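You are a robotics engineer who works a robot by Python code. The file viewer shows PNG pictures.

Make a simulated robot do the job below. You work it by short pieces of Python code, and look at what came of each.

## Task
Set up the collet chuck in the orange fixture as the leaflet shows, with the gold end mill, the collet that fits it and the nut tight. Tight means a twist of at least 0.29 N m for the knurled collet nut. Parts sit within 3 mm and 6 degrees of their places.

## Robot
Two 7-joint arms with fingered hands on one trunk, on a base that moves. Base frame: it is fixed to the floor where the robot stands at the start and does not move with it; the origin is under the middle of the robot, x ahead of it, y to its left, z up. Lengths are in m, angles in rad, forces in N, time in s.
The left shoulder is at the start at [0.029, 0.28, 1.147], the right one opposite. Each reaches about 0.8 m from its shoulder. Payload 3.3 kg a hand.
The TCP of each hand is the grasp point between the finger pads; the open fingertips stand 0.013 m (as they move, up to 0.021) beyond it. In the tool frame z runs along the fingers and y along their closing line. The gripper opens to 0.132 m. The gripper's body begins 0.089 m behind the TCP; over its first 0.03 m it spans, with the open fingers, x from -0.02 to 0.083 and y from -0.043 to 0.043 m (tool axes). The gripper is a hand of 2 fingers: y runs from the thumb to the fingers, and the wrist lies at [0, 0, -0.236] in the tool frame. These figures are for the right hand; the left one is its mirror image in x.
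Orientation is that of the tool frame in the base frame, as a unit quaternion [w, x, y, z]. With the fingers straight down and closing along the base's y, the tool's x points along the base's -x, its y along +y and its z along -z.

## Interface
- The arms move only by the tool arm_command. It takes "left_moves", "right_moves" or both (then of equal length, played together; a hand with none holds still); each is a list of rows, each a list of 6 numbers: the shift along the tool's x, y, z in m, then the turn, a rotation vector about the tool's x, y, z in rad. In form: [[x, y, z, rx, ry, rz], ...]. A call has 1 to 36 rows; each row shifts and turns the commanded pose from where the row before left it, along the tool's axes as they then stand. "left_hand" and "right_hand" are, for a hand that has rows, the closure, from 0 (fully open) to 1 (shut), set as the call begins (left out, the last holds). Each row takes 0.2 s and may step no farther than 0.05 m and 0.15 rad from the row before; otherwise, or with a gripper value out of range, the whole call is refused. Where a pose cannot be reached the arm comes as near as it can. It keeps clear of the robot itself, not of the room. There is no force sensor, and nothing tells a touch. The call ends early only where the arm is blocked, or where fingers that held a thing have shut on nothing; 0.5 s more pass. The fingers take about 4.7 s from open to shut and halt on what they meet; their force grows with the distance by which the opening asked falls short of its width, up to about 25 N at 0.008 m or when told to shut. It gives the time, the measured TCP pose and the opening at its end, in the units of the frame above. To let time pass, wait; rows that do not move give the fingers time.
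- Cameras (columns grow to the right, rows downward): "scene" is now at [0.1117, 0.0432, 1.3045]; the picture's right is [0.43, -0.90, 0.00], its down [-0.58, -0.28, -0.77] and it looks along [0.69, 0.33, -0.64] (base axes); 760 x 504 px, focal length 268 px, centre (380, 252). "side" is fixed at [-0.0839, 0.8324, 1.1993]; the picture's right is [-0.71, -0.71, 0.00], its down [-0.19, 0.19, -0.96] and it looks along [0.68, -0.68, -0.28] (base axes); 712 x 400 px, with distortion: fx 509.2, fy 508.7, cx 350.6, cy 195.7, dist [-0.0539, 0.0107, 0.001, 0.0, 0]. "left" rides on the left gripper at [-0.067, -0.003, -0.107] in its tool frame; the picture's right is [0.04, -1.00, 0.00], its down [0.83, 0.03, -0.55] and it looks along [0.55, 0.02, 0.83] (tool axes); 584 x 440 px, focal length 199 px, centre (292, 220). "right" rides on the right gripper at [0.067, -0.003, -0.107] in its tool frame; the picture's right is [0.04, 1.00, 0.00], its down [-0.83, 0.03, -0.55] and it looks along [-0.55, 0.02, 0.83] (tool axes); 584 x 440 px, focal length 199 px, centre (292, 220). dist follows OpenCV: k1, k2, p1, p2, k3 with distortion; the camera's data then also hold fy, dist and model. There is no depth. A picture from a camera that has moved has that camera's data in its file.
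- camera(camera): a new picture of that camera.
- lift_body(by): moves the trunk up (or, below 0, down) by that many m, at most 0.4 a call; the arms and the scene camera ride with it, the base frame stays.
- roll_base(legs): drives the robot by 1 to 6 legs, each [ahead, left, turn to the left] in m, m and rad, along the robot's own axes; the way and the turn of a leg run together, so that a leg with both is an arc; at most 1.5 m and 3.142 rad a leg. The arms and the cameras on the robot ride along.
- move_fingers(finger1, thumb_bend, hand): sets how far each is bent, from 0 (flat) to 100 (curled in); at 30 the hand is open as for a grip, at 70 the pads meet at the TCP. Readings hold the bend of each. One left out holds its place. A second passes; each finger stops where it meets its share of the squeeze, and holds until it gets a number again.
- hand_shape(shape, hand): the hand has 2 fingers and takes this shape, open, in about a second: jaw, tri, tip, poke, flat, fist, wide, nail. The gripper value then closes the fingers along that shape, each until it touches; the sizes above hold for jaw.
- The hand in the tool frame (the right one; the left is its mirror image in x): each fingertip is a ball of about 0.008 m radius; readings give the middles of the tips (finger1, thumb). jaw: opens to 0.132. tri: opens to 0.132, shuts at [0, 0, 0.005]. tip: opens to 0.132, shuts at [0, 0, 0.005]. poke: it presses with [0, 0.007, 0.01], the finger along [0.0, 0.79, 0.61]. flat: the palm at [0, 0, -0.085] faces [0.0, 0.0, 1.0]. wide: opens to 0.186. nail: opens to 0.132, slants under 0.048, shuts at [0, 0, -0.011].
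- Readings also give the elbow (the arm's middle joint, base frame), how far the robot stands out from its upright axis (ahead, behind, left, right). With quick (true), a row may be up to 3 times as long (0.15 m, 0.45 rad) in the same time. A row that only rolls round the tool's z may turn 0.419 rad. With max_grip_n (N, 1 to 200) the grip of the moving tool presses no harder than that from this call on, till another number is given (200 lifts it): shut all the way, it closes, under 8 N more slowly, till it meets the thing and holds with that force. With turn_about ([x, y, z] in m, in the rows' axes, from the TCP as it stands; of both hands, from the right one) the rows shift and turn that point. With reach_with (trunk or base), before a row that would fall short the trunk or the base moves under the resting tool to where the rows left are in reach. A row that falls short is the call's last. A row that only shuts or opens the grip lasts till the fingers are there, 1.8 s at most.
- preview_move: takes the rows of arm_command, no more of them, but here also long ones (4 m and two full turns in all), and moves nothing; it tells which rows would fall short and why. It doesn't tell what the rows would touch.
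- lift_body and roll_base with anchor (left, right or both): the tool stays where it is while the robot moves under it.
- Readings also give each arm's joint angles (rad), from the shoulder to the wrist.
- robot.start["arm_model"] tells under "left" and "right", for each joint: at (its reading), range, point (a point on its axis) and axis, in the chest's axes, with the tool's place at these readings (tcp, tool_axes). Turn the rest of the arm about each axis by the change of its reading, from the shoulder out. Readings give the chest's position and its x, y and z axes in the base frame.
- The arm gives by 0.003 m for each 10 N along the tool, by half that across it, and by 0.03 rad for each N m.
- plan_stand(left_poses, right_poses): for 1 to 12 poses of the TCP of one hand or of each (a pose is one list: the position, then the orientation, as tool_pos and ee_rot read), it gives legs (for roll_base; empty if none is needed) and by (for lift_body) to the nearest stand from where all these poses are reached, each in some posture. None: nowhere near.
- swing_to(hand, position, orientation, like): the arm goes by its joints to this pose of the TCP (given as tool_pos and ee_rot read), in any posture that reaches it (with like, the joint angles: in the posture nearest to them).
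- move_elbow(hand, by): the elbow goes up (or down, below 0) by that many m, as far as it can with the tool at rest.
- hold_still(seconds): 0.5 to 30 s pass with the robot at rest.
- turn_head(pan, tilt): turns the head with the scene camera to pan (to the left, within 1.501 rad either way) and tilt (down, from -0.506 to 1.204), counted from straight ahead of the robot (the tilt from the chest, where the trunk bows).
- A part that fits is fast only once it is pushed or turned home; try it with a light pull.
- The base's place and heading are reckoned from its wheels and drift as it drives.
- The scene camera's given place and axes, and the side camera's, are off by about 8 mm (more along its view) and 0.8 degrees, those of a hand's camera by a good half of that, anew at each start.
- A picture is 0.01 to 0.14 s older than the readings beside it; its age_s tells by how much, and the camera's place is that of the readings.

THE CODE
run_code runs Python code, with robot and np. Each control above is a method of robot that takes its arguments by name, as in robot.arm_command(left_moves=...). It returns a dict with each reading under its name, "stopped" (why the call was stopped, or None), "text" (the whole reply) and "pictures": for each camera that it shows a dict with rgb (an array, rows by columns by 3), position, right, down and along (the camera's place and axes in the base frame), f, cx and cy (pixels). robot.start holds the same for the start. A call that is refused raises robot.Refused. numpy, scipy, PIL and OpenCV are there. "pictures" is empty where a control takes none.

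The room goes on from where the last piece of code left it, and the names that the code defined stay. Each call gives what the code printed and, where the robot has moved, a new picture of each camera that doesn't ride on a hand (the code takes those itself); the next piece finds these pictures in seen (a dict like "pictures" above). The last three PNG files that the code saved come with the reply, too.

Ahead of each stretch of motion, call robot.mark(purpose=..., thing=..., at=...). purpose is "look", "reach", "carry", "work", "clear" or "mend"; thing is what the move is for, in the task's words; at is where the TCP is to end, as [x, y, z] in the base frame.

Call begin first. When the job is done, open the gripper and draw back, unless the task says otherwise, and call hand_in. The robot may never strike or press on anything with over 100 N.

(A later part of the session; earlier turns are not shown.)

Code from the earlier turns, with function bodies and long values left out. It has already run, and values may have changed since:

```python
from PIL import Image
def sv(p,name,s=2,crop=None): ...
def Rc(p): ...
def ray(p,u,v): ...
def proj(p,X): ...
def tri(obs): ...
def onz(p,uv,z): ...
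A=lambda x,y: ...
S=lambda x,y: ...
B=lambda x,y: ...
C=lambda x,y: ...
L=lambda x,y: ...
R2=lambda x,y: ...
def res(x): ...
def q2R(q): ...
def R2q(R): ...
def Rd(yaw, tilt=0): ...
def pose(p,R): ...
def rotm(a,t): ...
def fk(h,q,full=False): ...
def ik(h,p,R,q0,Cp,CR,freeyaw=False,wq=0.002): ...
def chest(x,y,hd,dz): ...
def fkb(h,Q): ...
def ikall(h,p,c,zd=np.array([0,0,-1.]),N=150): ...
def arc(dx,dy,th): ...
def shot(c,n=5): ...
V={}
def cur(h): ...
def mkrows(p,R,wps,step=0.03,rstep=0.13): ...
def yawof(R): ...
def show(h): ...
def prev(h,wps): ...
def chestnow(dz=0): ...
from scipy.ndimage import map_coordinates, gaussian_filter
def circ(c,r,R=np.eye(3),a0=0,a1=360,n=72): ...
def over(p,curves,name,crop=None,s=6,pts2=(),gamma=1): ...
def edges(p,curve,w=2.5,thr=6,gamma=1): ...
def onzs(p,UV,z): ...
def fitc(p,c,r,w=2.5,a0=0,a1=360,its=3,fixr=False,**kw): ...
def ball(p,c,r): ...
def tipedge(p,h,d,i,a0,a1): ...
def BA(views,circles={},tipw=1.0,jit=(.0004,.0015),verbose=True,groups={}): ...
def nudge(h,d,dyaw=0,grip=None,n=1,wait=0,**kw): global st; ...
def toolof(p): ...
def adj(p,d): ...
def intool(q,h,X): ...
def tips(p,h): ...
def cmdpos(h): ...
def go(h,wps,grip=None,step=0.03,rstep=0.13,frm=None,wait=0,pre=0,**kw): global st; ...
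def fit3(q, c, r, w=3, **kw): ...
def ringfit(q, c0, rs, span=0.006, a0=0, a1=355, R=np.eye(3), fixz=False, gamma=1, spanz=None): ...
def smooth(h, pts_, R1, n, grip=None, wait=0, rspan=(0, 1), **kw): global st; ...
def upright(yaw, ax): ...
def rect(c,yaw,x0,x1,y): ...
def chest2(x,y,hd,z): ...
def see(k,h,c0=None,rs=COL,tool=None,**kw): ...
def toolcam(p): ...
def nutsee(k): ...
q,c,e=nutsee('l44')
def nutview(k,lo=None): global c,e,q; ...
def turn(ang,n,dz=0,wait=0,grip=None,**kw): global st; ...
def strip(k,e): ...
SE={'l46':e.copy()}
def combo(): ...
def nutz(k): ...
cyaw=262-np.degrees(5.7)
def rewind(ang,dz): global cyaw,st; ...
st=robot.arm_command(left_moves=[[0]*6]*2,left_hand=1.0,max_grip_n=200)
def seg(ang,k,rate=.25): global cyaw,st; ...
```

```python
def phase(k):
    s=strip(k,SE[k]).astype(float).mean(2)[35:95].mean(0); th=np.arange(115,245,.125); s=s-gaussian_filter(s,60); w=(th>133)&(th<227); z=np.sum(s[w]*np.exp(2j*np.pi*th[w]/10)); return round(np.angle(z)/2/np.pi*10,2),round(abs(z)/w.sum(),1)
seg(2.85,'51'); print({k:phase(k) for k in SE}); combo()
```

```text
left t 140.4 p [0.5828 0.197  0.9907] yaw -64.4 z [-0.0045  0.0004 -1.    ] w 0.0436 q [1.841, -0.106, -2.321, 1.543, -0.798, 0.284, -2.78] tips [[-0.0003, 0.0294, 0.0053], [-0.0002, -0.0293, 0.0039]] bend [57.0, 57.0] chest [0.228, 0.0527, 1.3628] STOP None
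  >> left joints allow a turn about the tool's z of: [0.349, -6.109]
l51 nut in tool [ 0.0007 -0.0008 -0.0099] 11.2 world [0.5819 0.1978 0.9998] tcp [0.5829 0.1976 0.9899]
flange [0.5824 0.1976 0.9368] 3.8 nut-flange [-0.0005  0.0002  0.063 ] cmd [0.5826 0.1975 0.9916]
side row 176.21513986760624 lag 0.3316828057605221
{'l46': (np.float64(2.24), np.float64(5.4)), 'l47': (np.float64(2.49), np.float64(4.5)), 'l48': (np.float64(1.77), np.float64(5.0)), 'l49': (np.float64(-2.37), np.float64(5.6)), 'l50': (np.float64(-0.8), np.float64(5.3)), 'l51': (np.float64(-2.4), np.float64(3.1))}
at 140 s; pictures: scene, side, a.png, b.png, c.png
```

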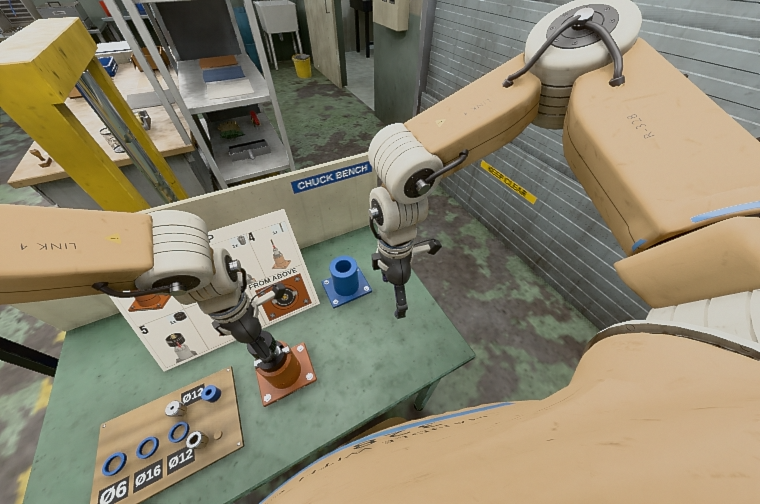

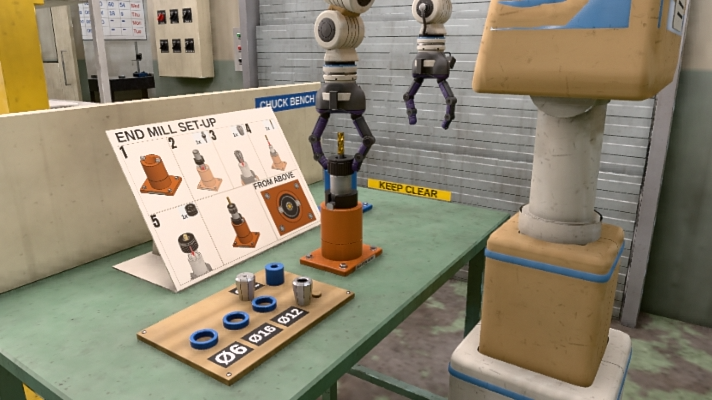

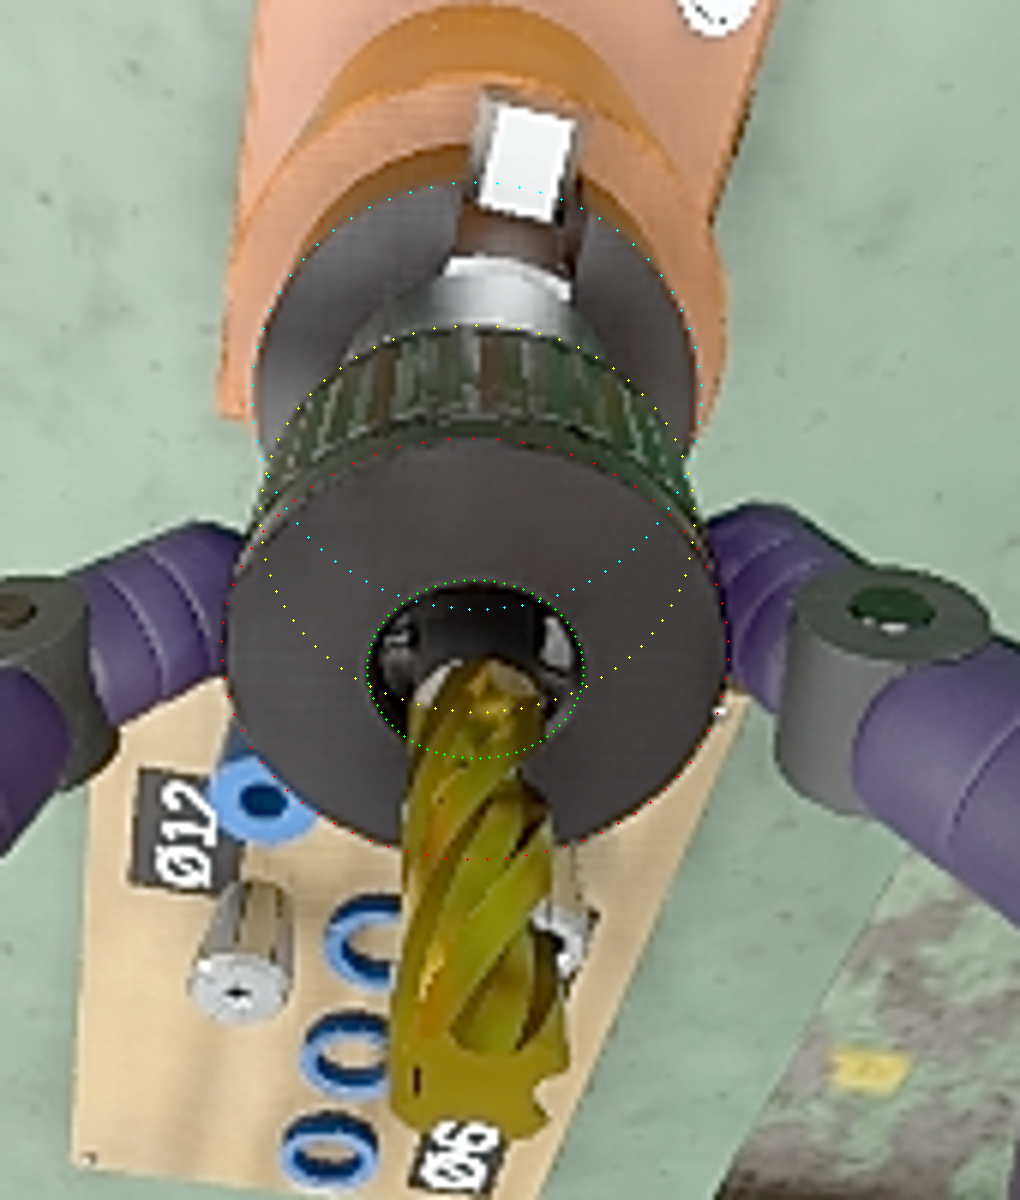

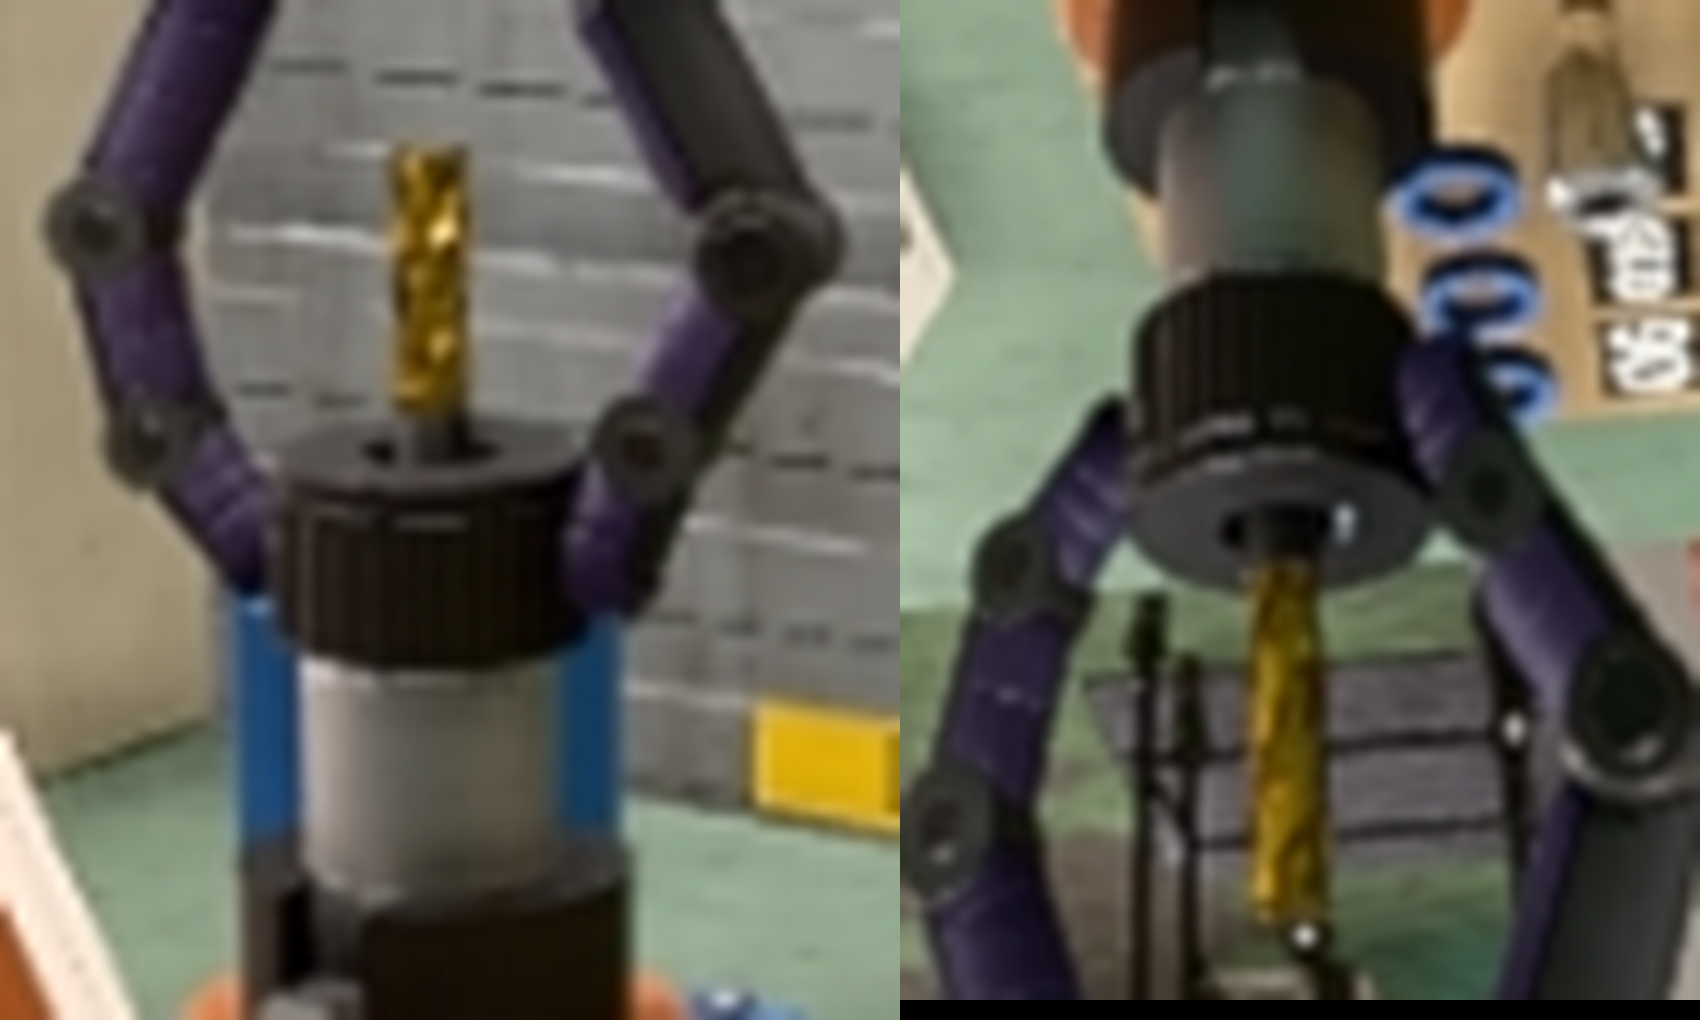

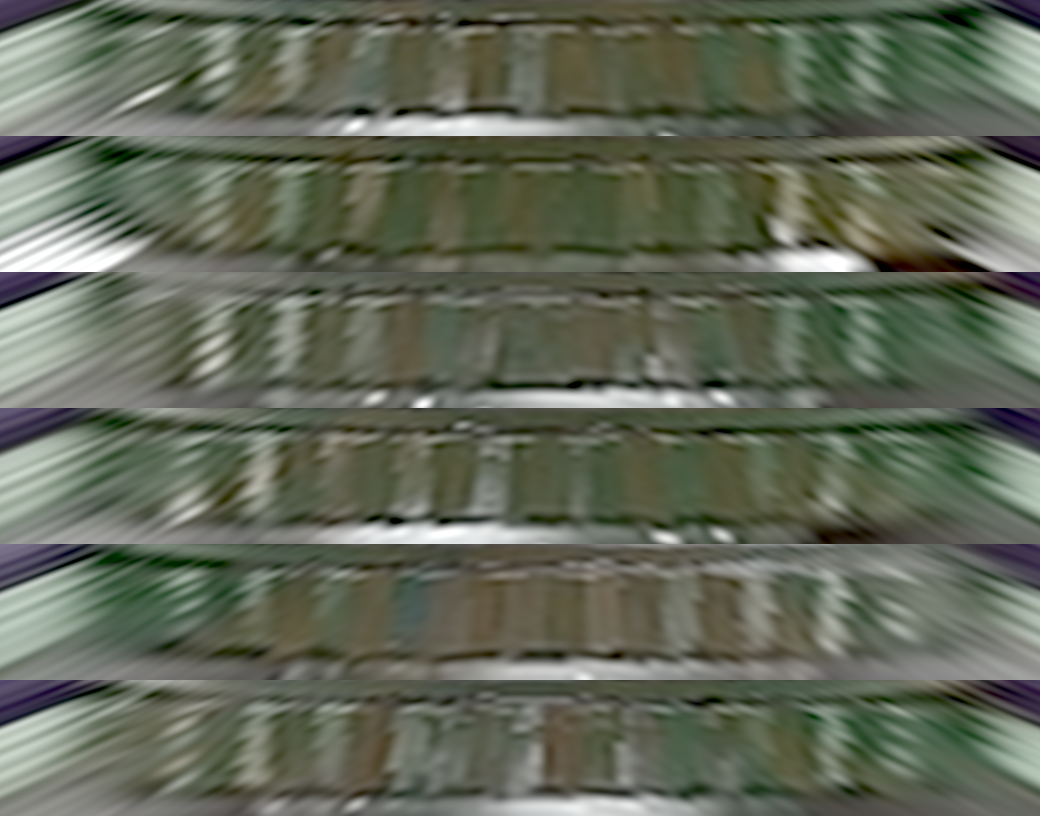

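```python
def phase(k):
    s=strip(k,SE[k]).astype(float).mean(2)[35:95].mean(0); th=np.arange(115,245,.125); s=s-gaussian_filter(s,60); out=[]
    for w in [(th>134)&(th<154),(th>208)&(th<228)]:
        z=np.sum(s[w]*np.exp(2j*np.pi*th[w]/9.3)); out.append(float(round(np.angle(z)/2/np.pi*9.3,1)))
    return out
rewind(5.7,.0008)
st=robot.arm_command(left_moves=[[0]*6]*2,left_hand=1.0); show('left')
nutview('52'); SE['l52']=e.copy(); print('side row',nutz('52'),'lag',(yawof(toolof(q)[1])-cyaw+180)%360-180)
if abs(e[0])<.0025: seg(2.85,'53')
print({k:phase(k) for k in SE}); combo()
```

```text
left t 145.0 p [0.5823 0.1982 0.9906] yaw -97.4 z [-0.0053  0.006  -1.    ] w 0.0651 q [1.564, 0.028, -1.852, 1.422, -1.299, 0.031, 2.663] tips [[0.0003, 0.0393, 0.0044], [-0.0001, -0.0414, 0.0039]] bend [50.0, 49.0] chest [0.2287, 0.0524, 1.3633] STOP None
  >> left joints allow a turn about the tool's z of: [5.934, -0.349]
left t 146.6 p [0.5821 0.198  0.9903] yaw -97.7 z [-0.0038  0.0073 -1.    ] w 0.0435 q [1.564, 0.028, -1.852, 1.424, -1.297, 0.03, 2.662] tips [[-0.0003, 0.0289, 0.0055], [0.0005, -0.0291, 0.0037]] bend [57.0, 57.0] chest [0.2287, 0.0523, 1.3633] STOP None
  >> left joints allow a turn about the tool's z of: [5.934, -0.349]
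l52 nut in tool [-0.0002 -0.0009 -0.0111] 11.9 world [0.5804 0.1971 1.001 ] tcp [0.5813 0.1973 0.99  ]
flange [0.5804 0.1969 0.9368] 3.9 nut-flange [-0.      0.0002  0.0642] cmd [0.5826 0.1975 0.9908]
side row 176.2016806722689 lag 0.23279880487336868
left t 149.4 p [0.5824 0.1961 0.989 ] yaw 98.9 z [-0.0043  0.0011 -1.    ] w 0.0435 q [1.784, -0.063, -2.218, 1.524, -0.92, 0.236, 0.007] tips [[-0.0003, 0.0289, 0.0055], [0.0005, -0.0291, 0.0037]] bend [57.0, 57.0] chest [0.2291, 0.0515, 1.3631] STOP None
  >> left joints allow a turn about the tool's z of: [3.142, -3.142]
l53 nut in tool [-0.0001 -0.0008 -0.011 ] 12.8 world [0.5834 0.1977 1.    ] tcp [0.5826 0.1975 0.989 ]
flange [0.5832 0.198  0.9368] 4.0 nut-flange [ 0.0002 -0.0003  0.0632] cmd [0.5825 0.1975 0.9901]
side row 176.44147976282548 lag 0.27945602089053523
{'l46': [3.0, 0.3], 'l47': [2.0, -0.1], 'l48': [2.2, -0.3], 'l49': [-1.3, -3.7], 'l50': [-1.6, -4.3], 'l51': [-1.9, -4.3], 'l52': [4.3, 1.7], 'l53': [4.4, 1.8]}
at 149 s; pictures: scene, side, a.png, b.png, c.png
```

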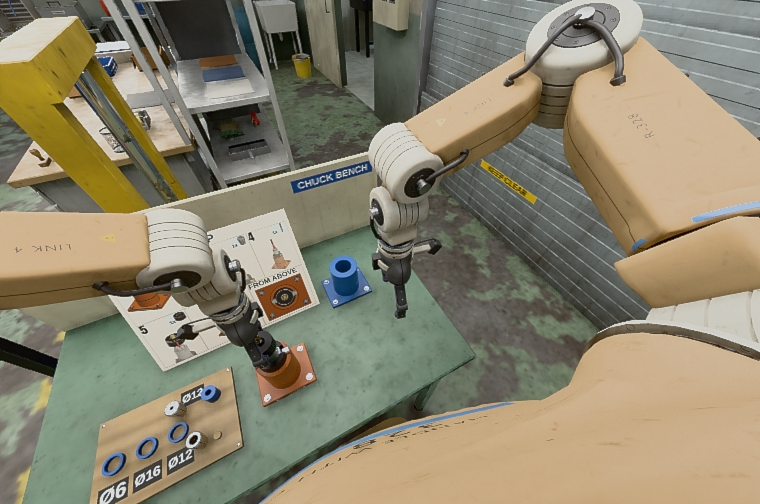

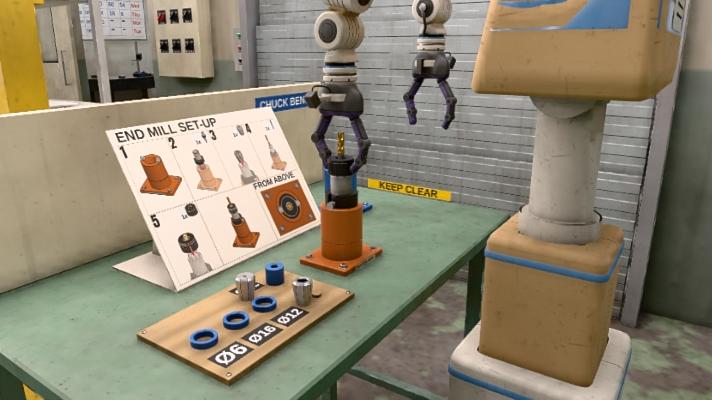

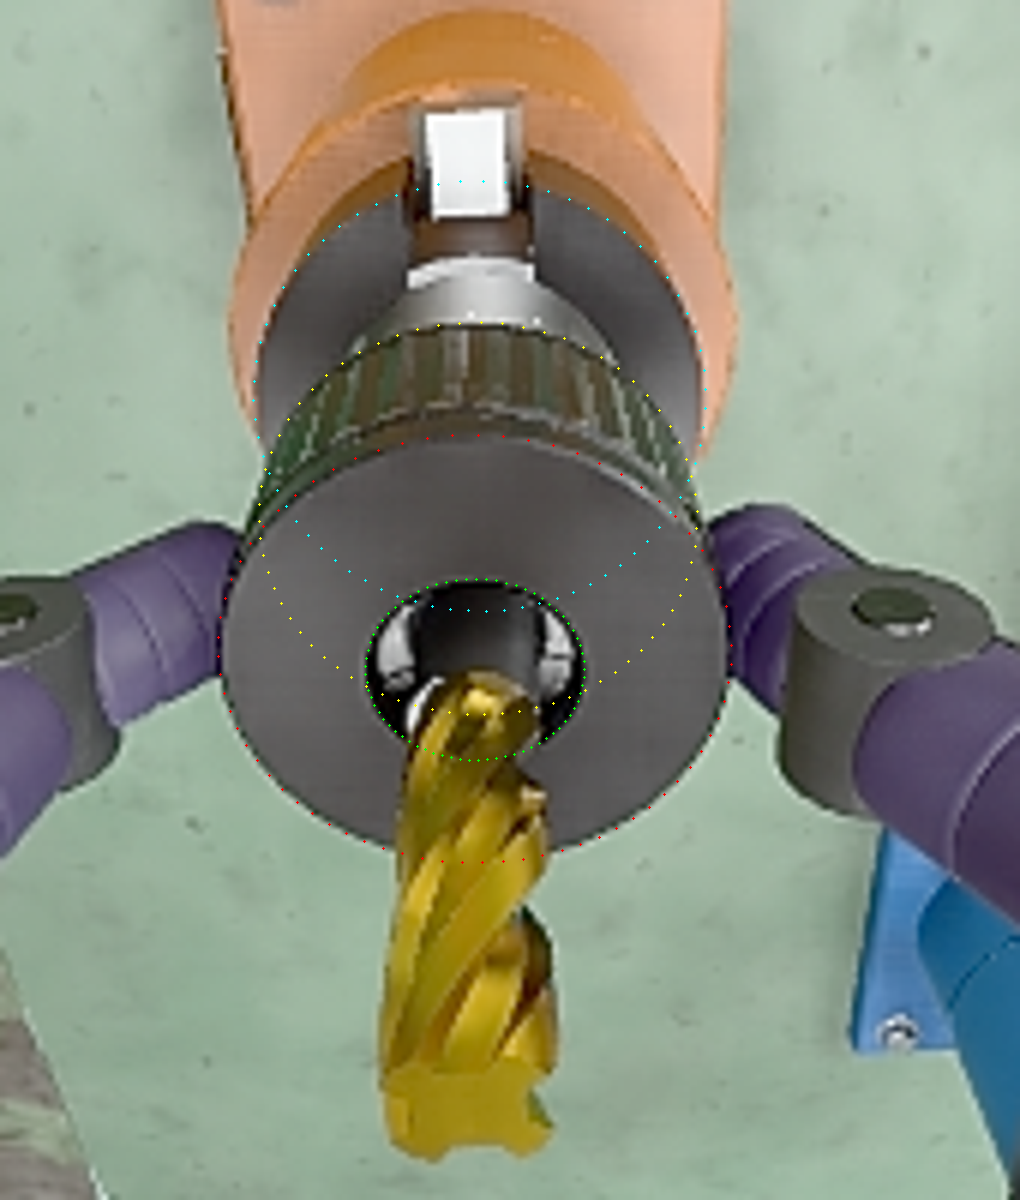

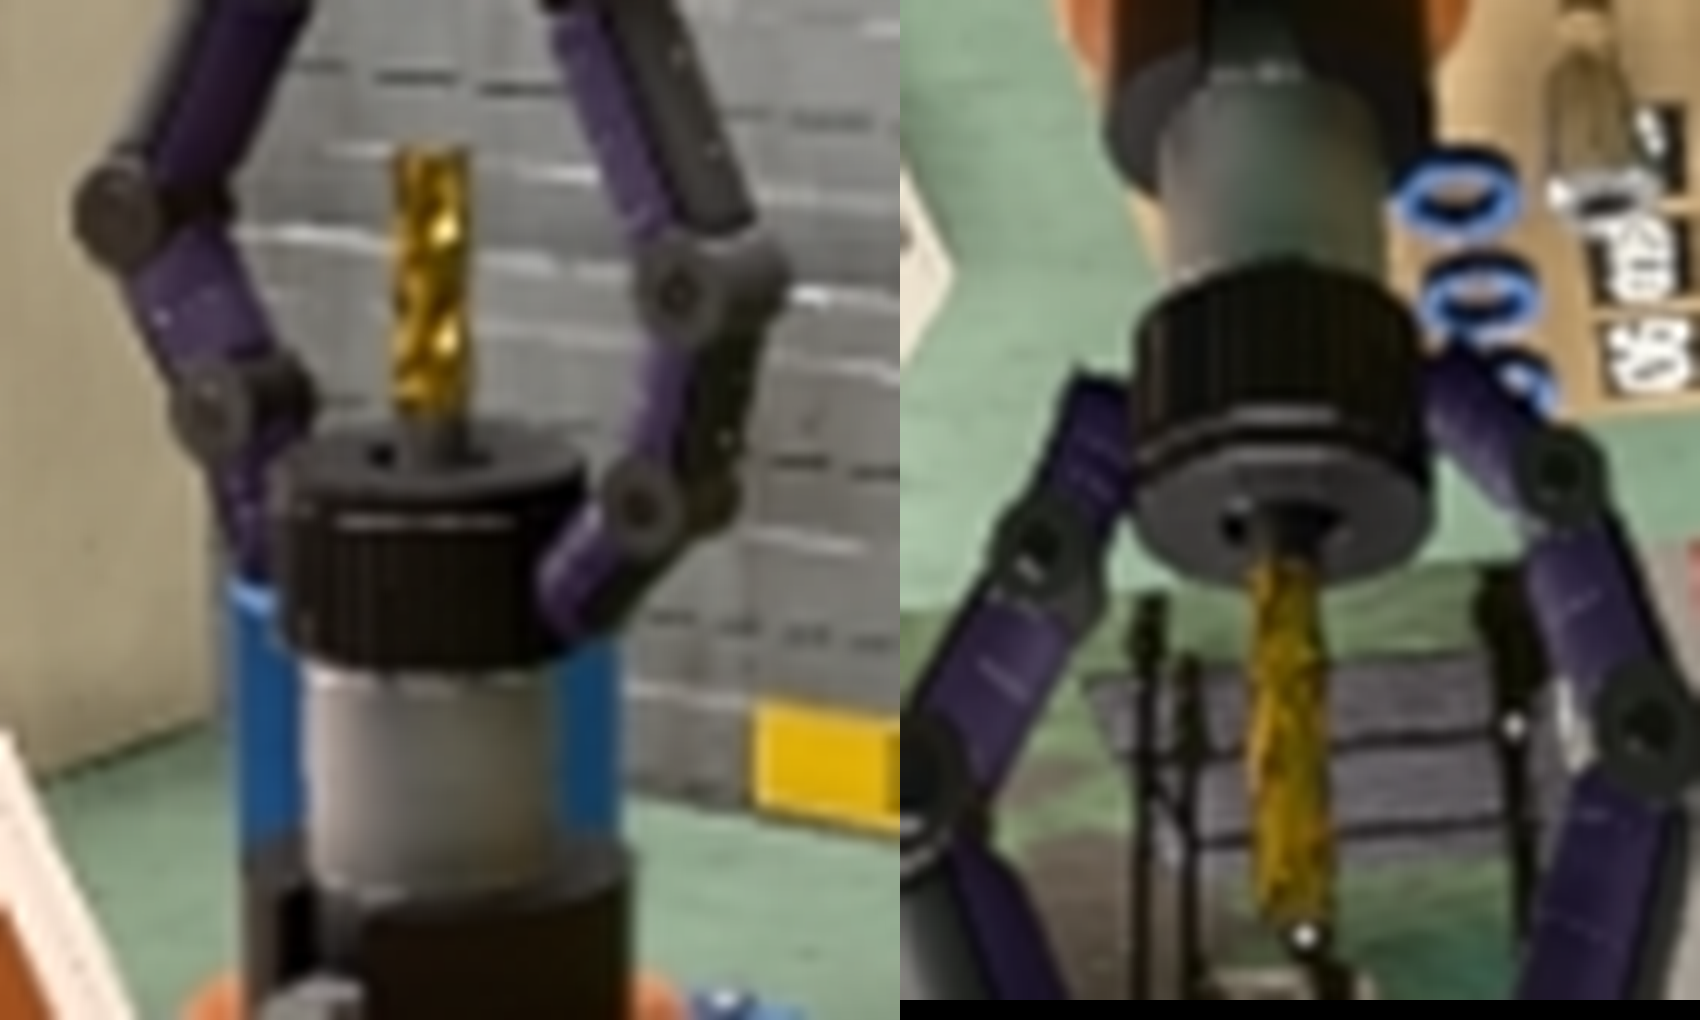

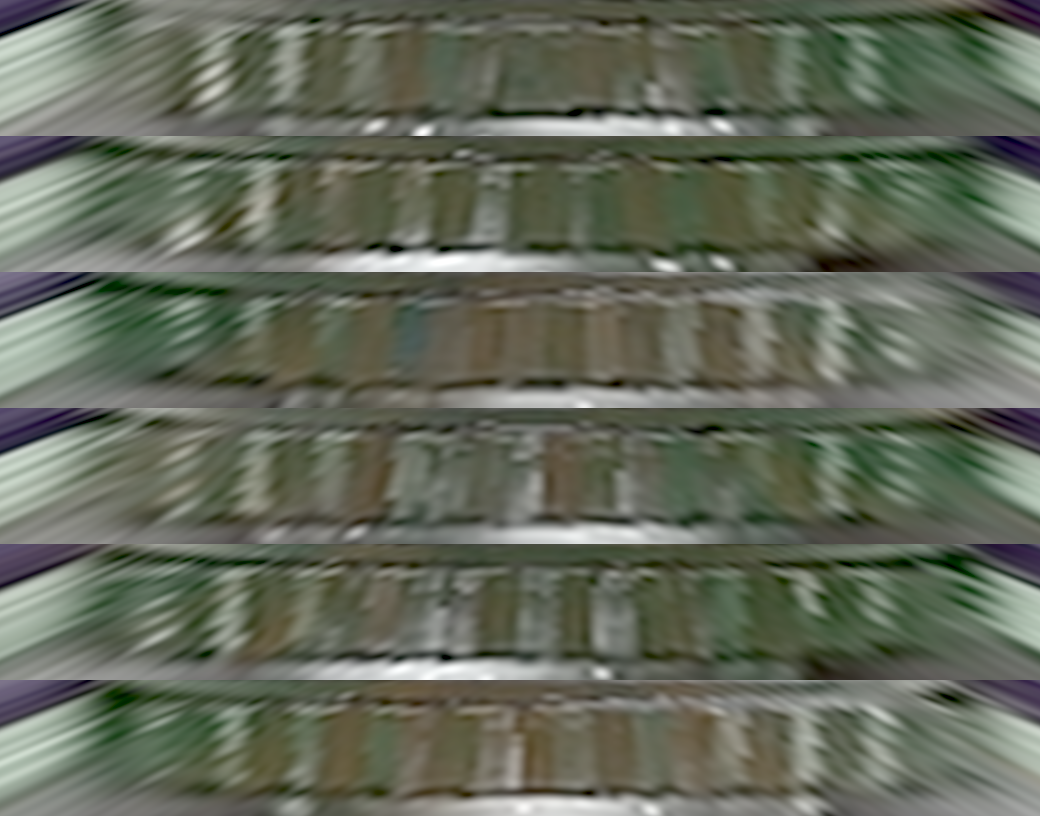

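```python
def slip(a,b): return float(np.mean((np.array(phase(b))-phase(a)+4.65)%9.3-4.65))
lag=seg(1.425,'54'); s_=slip('l53','l54'); print('slip',s_)
if abs(s_)<1 and lag<.7:
    lag=seg(1.425,'55'); print('slip',slip('l54','l55'))
combo()
```

```text
left t 151.2 p [0.5824 0.1963 0.9897] yaw 17.5 z [-0.0085  0.0027 -1.    ] w 0.0435 q [1.798, -0.079, -2.25, 1.52, -0.887, 0.262, -1.405] tips [[-0.0003, 0.0289, 0.0055], [0.0005, -0.0291, 0.0037]] bend [57.0, 57.0] chest [0.2293, 0.0521, 1.3628] STOP None
  >> left joints allow a turn about the tool's z of: [1.745, -4.712]
l54 nut in tool [-0.0001 -0.0008 -0.011 ] 13.4 world [0.5809 0.1964 0.9993] tcp [0.5806 0.1971 0.9884]
flange [0.586  0.1959 0.9368] 3.5 nut-flange [-0.005   0.0004  0.0625] cmd [0.5825 0.1976 0.9899]
side row 176.91335740072202 lag 0.25101352374201724
slip 0.04999999999999982
left t 153.1 p [0.5819 0.1974 0.988 ] yaw -64.2 z [-0.0051  0.0032 -1.    ] w 0.0435 q [1.847, -0.119, -2.34, 1.541, -0.778, 0.293, -2.77] tips [[-0.0003, 0.0289, 0.0055], [0.0005, -0.0291, 0.0037]] bend [57.0, 57.0] chest [0.229, 0.0524, 1.3632] STOP None
  >> left joints allow a turn about the tool's z of: [0.349, -6.109]
l55 nut in tool [-0.     -0.0008 -0.0108] 11.3 world [0.581  0.1978 0.9992] tcp [0.5817 0.1983 0.9884]
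flange [0.5812 0.1977 0.9368] 3.8 nut-flange [-0.0002  0.0001  0.0624] cmd [0.5827 0.1975 0.9895]
side row 177.18353882760113 lag 0.27136776649945205
slip -0.050000000000000266
at 153 s; pictures: scene, side, a.png, b.png, c.png
```

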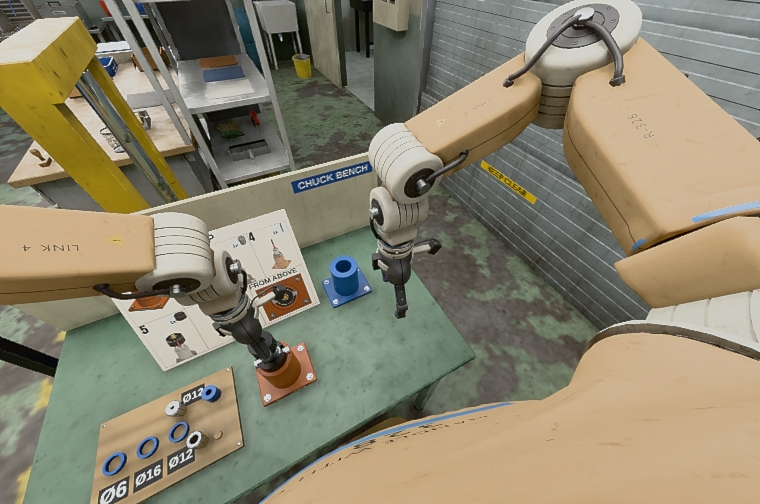

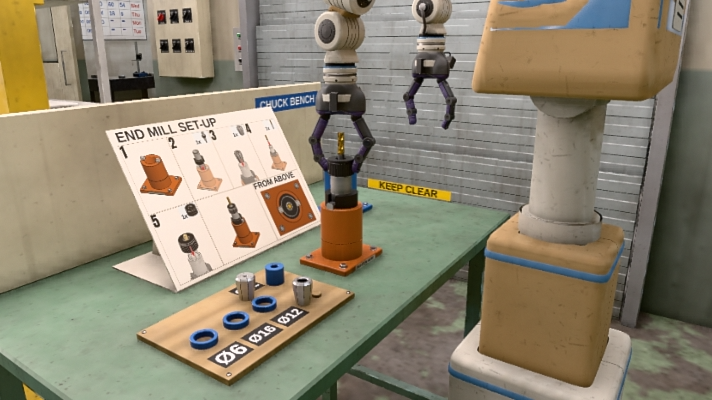

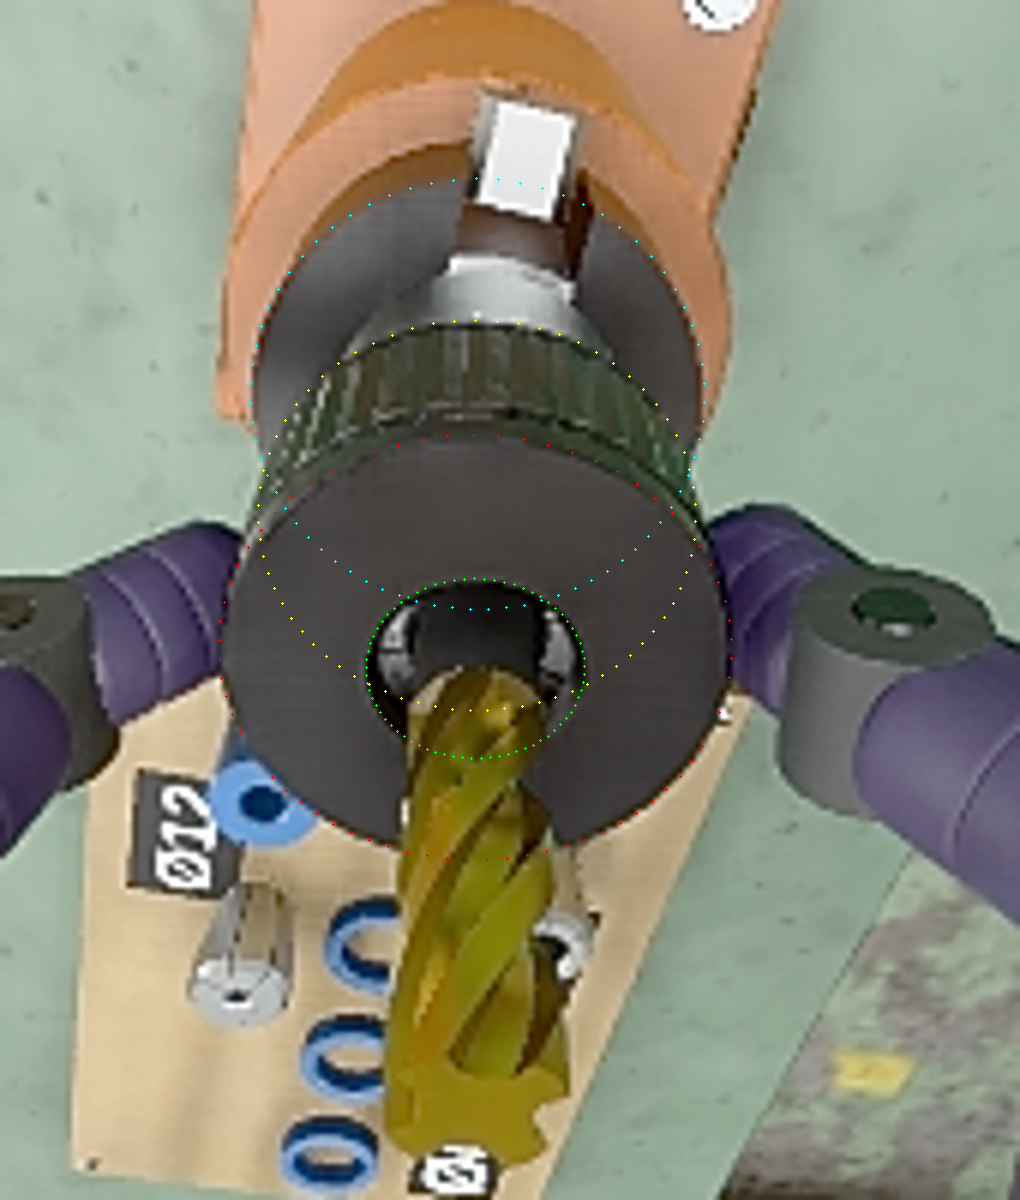

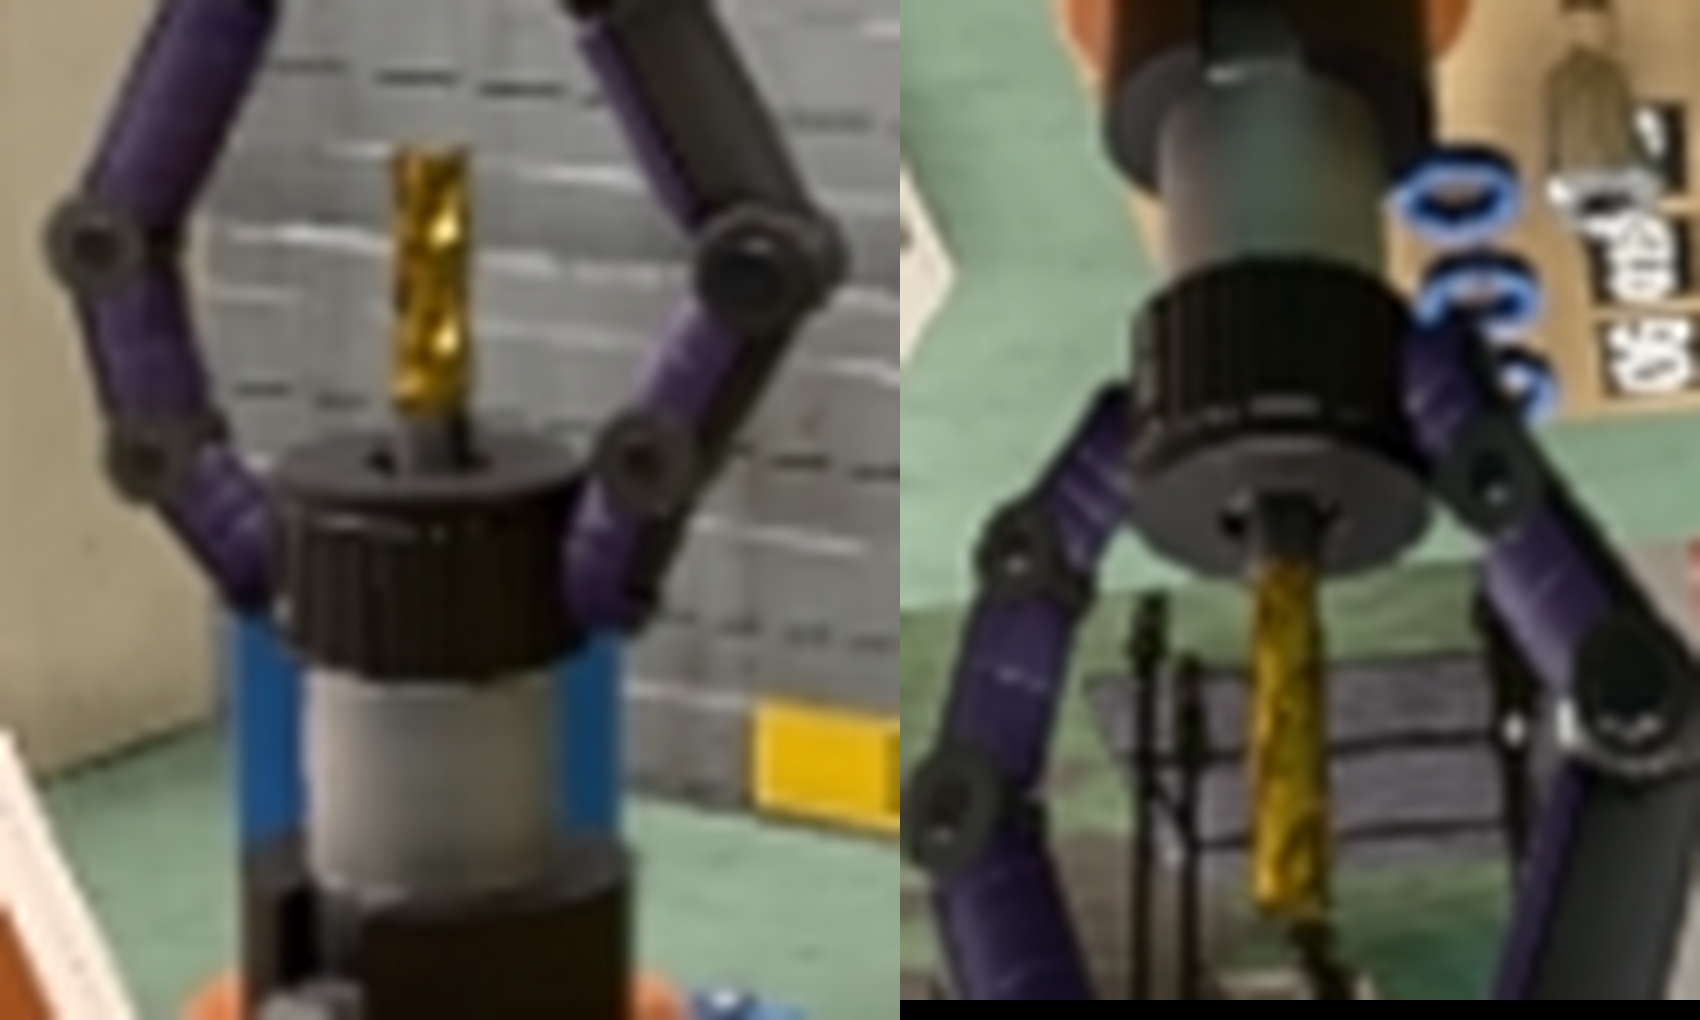

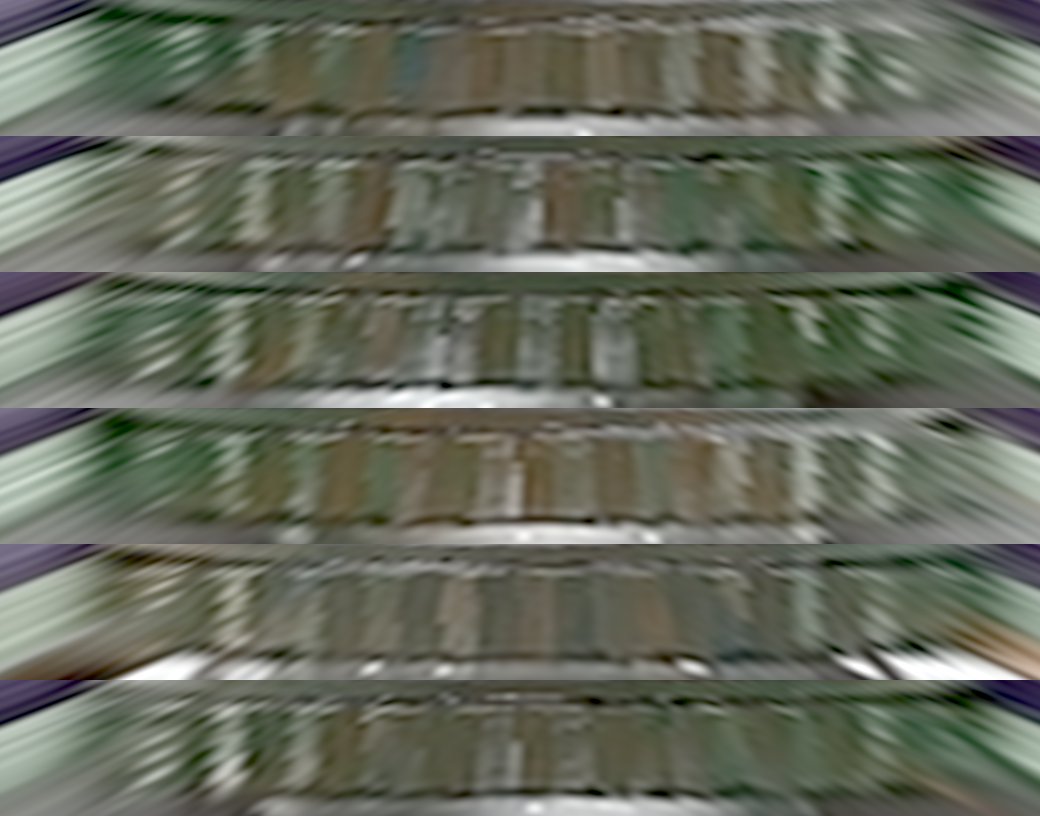

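```python
rewind(5.7,.0002)
st=robot.arm_command(left_moves=[[0]*6]*2,left_hand=1.0); show('left')
nutview('56'); SE['l56']=e.copy(); print('side row',nutz('56'),'lag',(yawof(toolof(q)[1])-cyaw+180)%360-180)
kk=56
for i in range(3):
    kk+=1; lag=seg(1.9,str(kk)); s_=slip('l%d'%(kk-1),'l%d'%kk); print('SLIP',s_)
    if abs(s_)>.7 or lag>.6 or st['stopped']: break
combo()
```

```text
left t 157.7 p [0.5822 0.1969 0.9895] yaw -97.4 z [-0.0071 -0.001  -1.    ] w 0.0659 q [1.59, 0.026, -1.892, 1.442, -1.257, 0.061, 2.688] tips [[0.0005, 0.0412, 0.0055], [0.0, -0.0417, 0.0038]] bend [50.0, 50.0] chest [0.2288, 0.0524, 1.3615] STOP None
  >> left joints allow a turn about the tool's z of: [5.934, -0.349]
left t 159.2 p [0.582  0.1968 0.989 ] yaw -97.5 z [-0.01   -0.0008 -0.9999] w 0.0431 q [1.59, 0.026, -1.892, 1.443, -1.255, 0.059, 2.686] tips [[0.0002, 0.0295, 0.0055], [-0.0003, -0.0277, 0.0041]] bend [57.0, 57.0] chest [0.2288, 0.0524, 1.3615] STOP None
  >> left joints allow a turn about the tool's z of: [5.934, -0.349]
l56 nut in tool [ 0.0004 -0.0002 -0.0103] 12.1 world [0.5803 0.1979 0.9999] tcp [0.5804 0.1974 0.9897]
flange [0.5804 0.1977 0.9368] 3.9 nut-flange [-0.0001  0.0002  0.0631] cmd [0.5827 0.1975 0.9896]
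side row 177.17264191207852 lag 0.4884806523821794
left t 161.5 p [0.5826 0.1984 0.9888] yaw 153.5 z [-0.0034  0.0029 -1.    ] w 0.0431 q [1.773, -0.061, -2.208, 1.517, -0.934, 0.232, 0.949] tips [[0.0002, 0.0295, 0.0055], [-0.0004, -0.0291, 0.004]] bend [57.0, 57.0] chest [0.2283, 0.053, 1.3635] STOP None
  >> left joints allow a turn about the tool's z of: [4.189, -2.269]
l57 nut in tool [ 0.0031 -0.0017 -0.0059] 6.2 world [0.5859 0.1983 0.9947] tcp [0.5824 0.1981 0.9888]
flange [0.5829 0.1982 0.9368] 4.1 nut-flange [0.0031 0.0001 0.0579] cmd [0.5825 0.1973 0.989 ]
side row 177.30788056779247 lag 0.43927344897900866
SLIP -0.09999999999999964
left t 163.8 p [0.5835 0.1956 0.9885] yaw 44.8 z [ 0.0008 -0.0018 -1.    ] w 0.0431 q [1.803, -0.08, -2.264, 1.532, -0.866, 0.251, -0.915] tips [[0.0002, 0.0295, 0.0055], [-0.0001, -0.0272, 0.0039]] bend [57.0, 57.0] chest [0.2303, 0.0525, 1.3628] STOP None
  >> left joints allow a turn about the tool's z of: [2.269, -4.189]
l58 nut in tool [ 0.0004 -0.0002 -0.0103] 11.9 world [0.5824 0.1968 0.9975] tcp [0.5826 0.1973 0.9872]
flange [0.5826 0.1967 0.9368] 3.5 nut-flange [-0.0002  0.      0.0607] cmd [0.5827 0.1973 0.9885]
side row 178.4369527145359 lag 0.5063839965422119
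SLIP 0.5999999999999996
left t 166.0 p [0.5818 0.197  0.9889] yaw -64.3 z [-0.0072 -0.0002 -1.    ] w 0.0429 q [1.831, -0.105, -2.32, 1.536, -0.801, 0.283, -2.787] tips [[0.0002, 0.0295, 0.0055], [-0.0001, -0.0272, 0.0039]] bend [57.0, 57.0] chest [0.228, 0.0518, 1.3636] STOP None
  >> left joints allow a turn about the tool's z of: [0.349, -6.109]
l59 nut in tool [ 0.0004 -0.0002 -0.0104] 11.1 world [0.5807 0.1973 0.9979] tcp [0.5811 0.197  0.9874]
flange [0.5808 0.1971 0.9368] 3.8 nut-flange [-0.0001  0.0002  0.0611] cmd [0.5824 0.1974 0.988 ]
side row 177.77458033573143 lag 0.21634177556040868
SLIP 0.09999999999999964
at 166 s; pictures: scene, side, a.png, b.png, c.png
```

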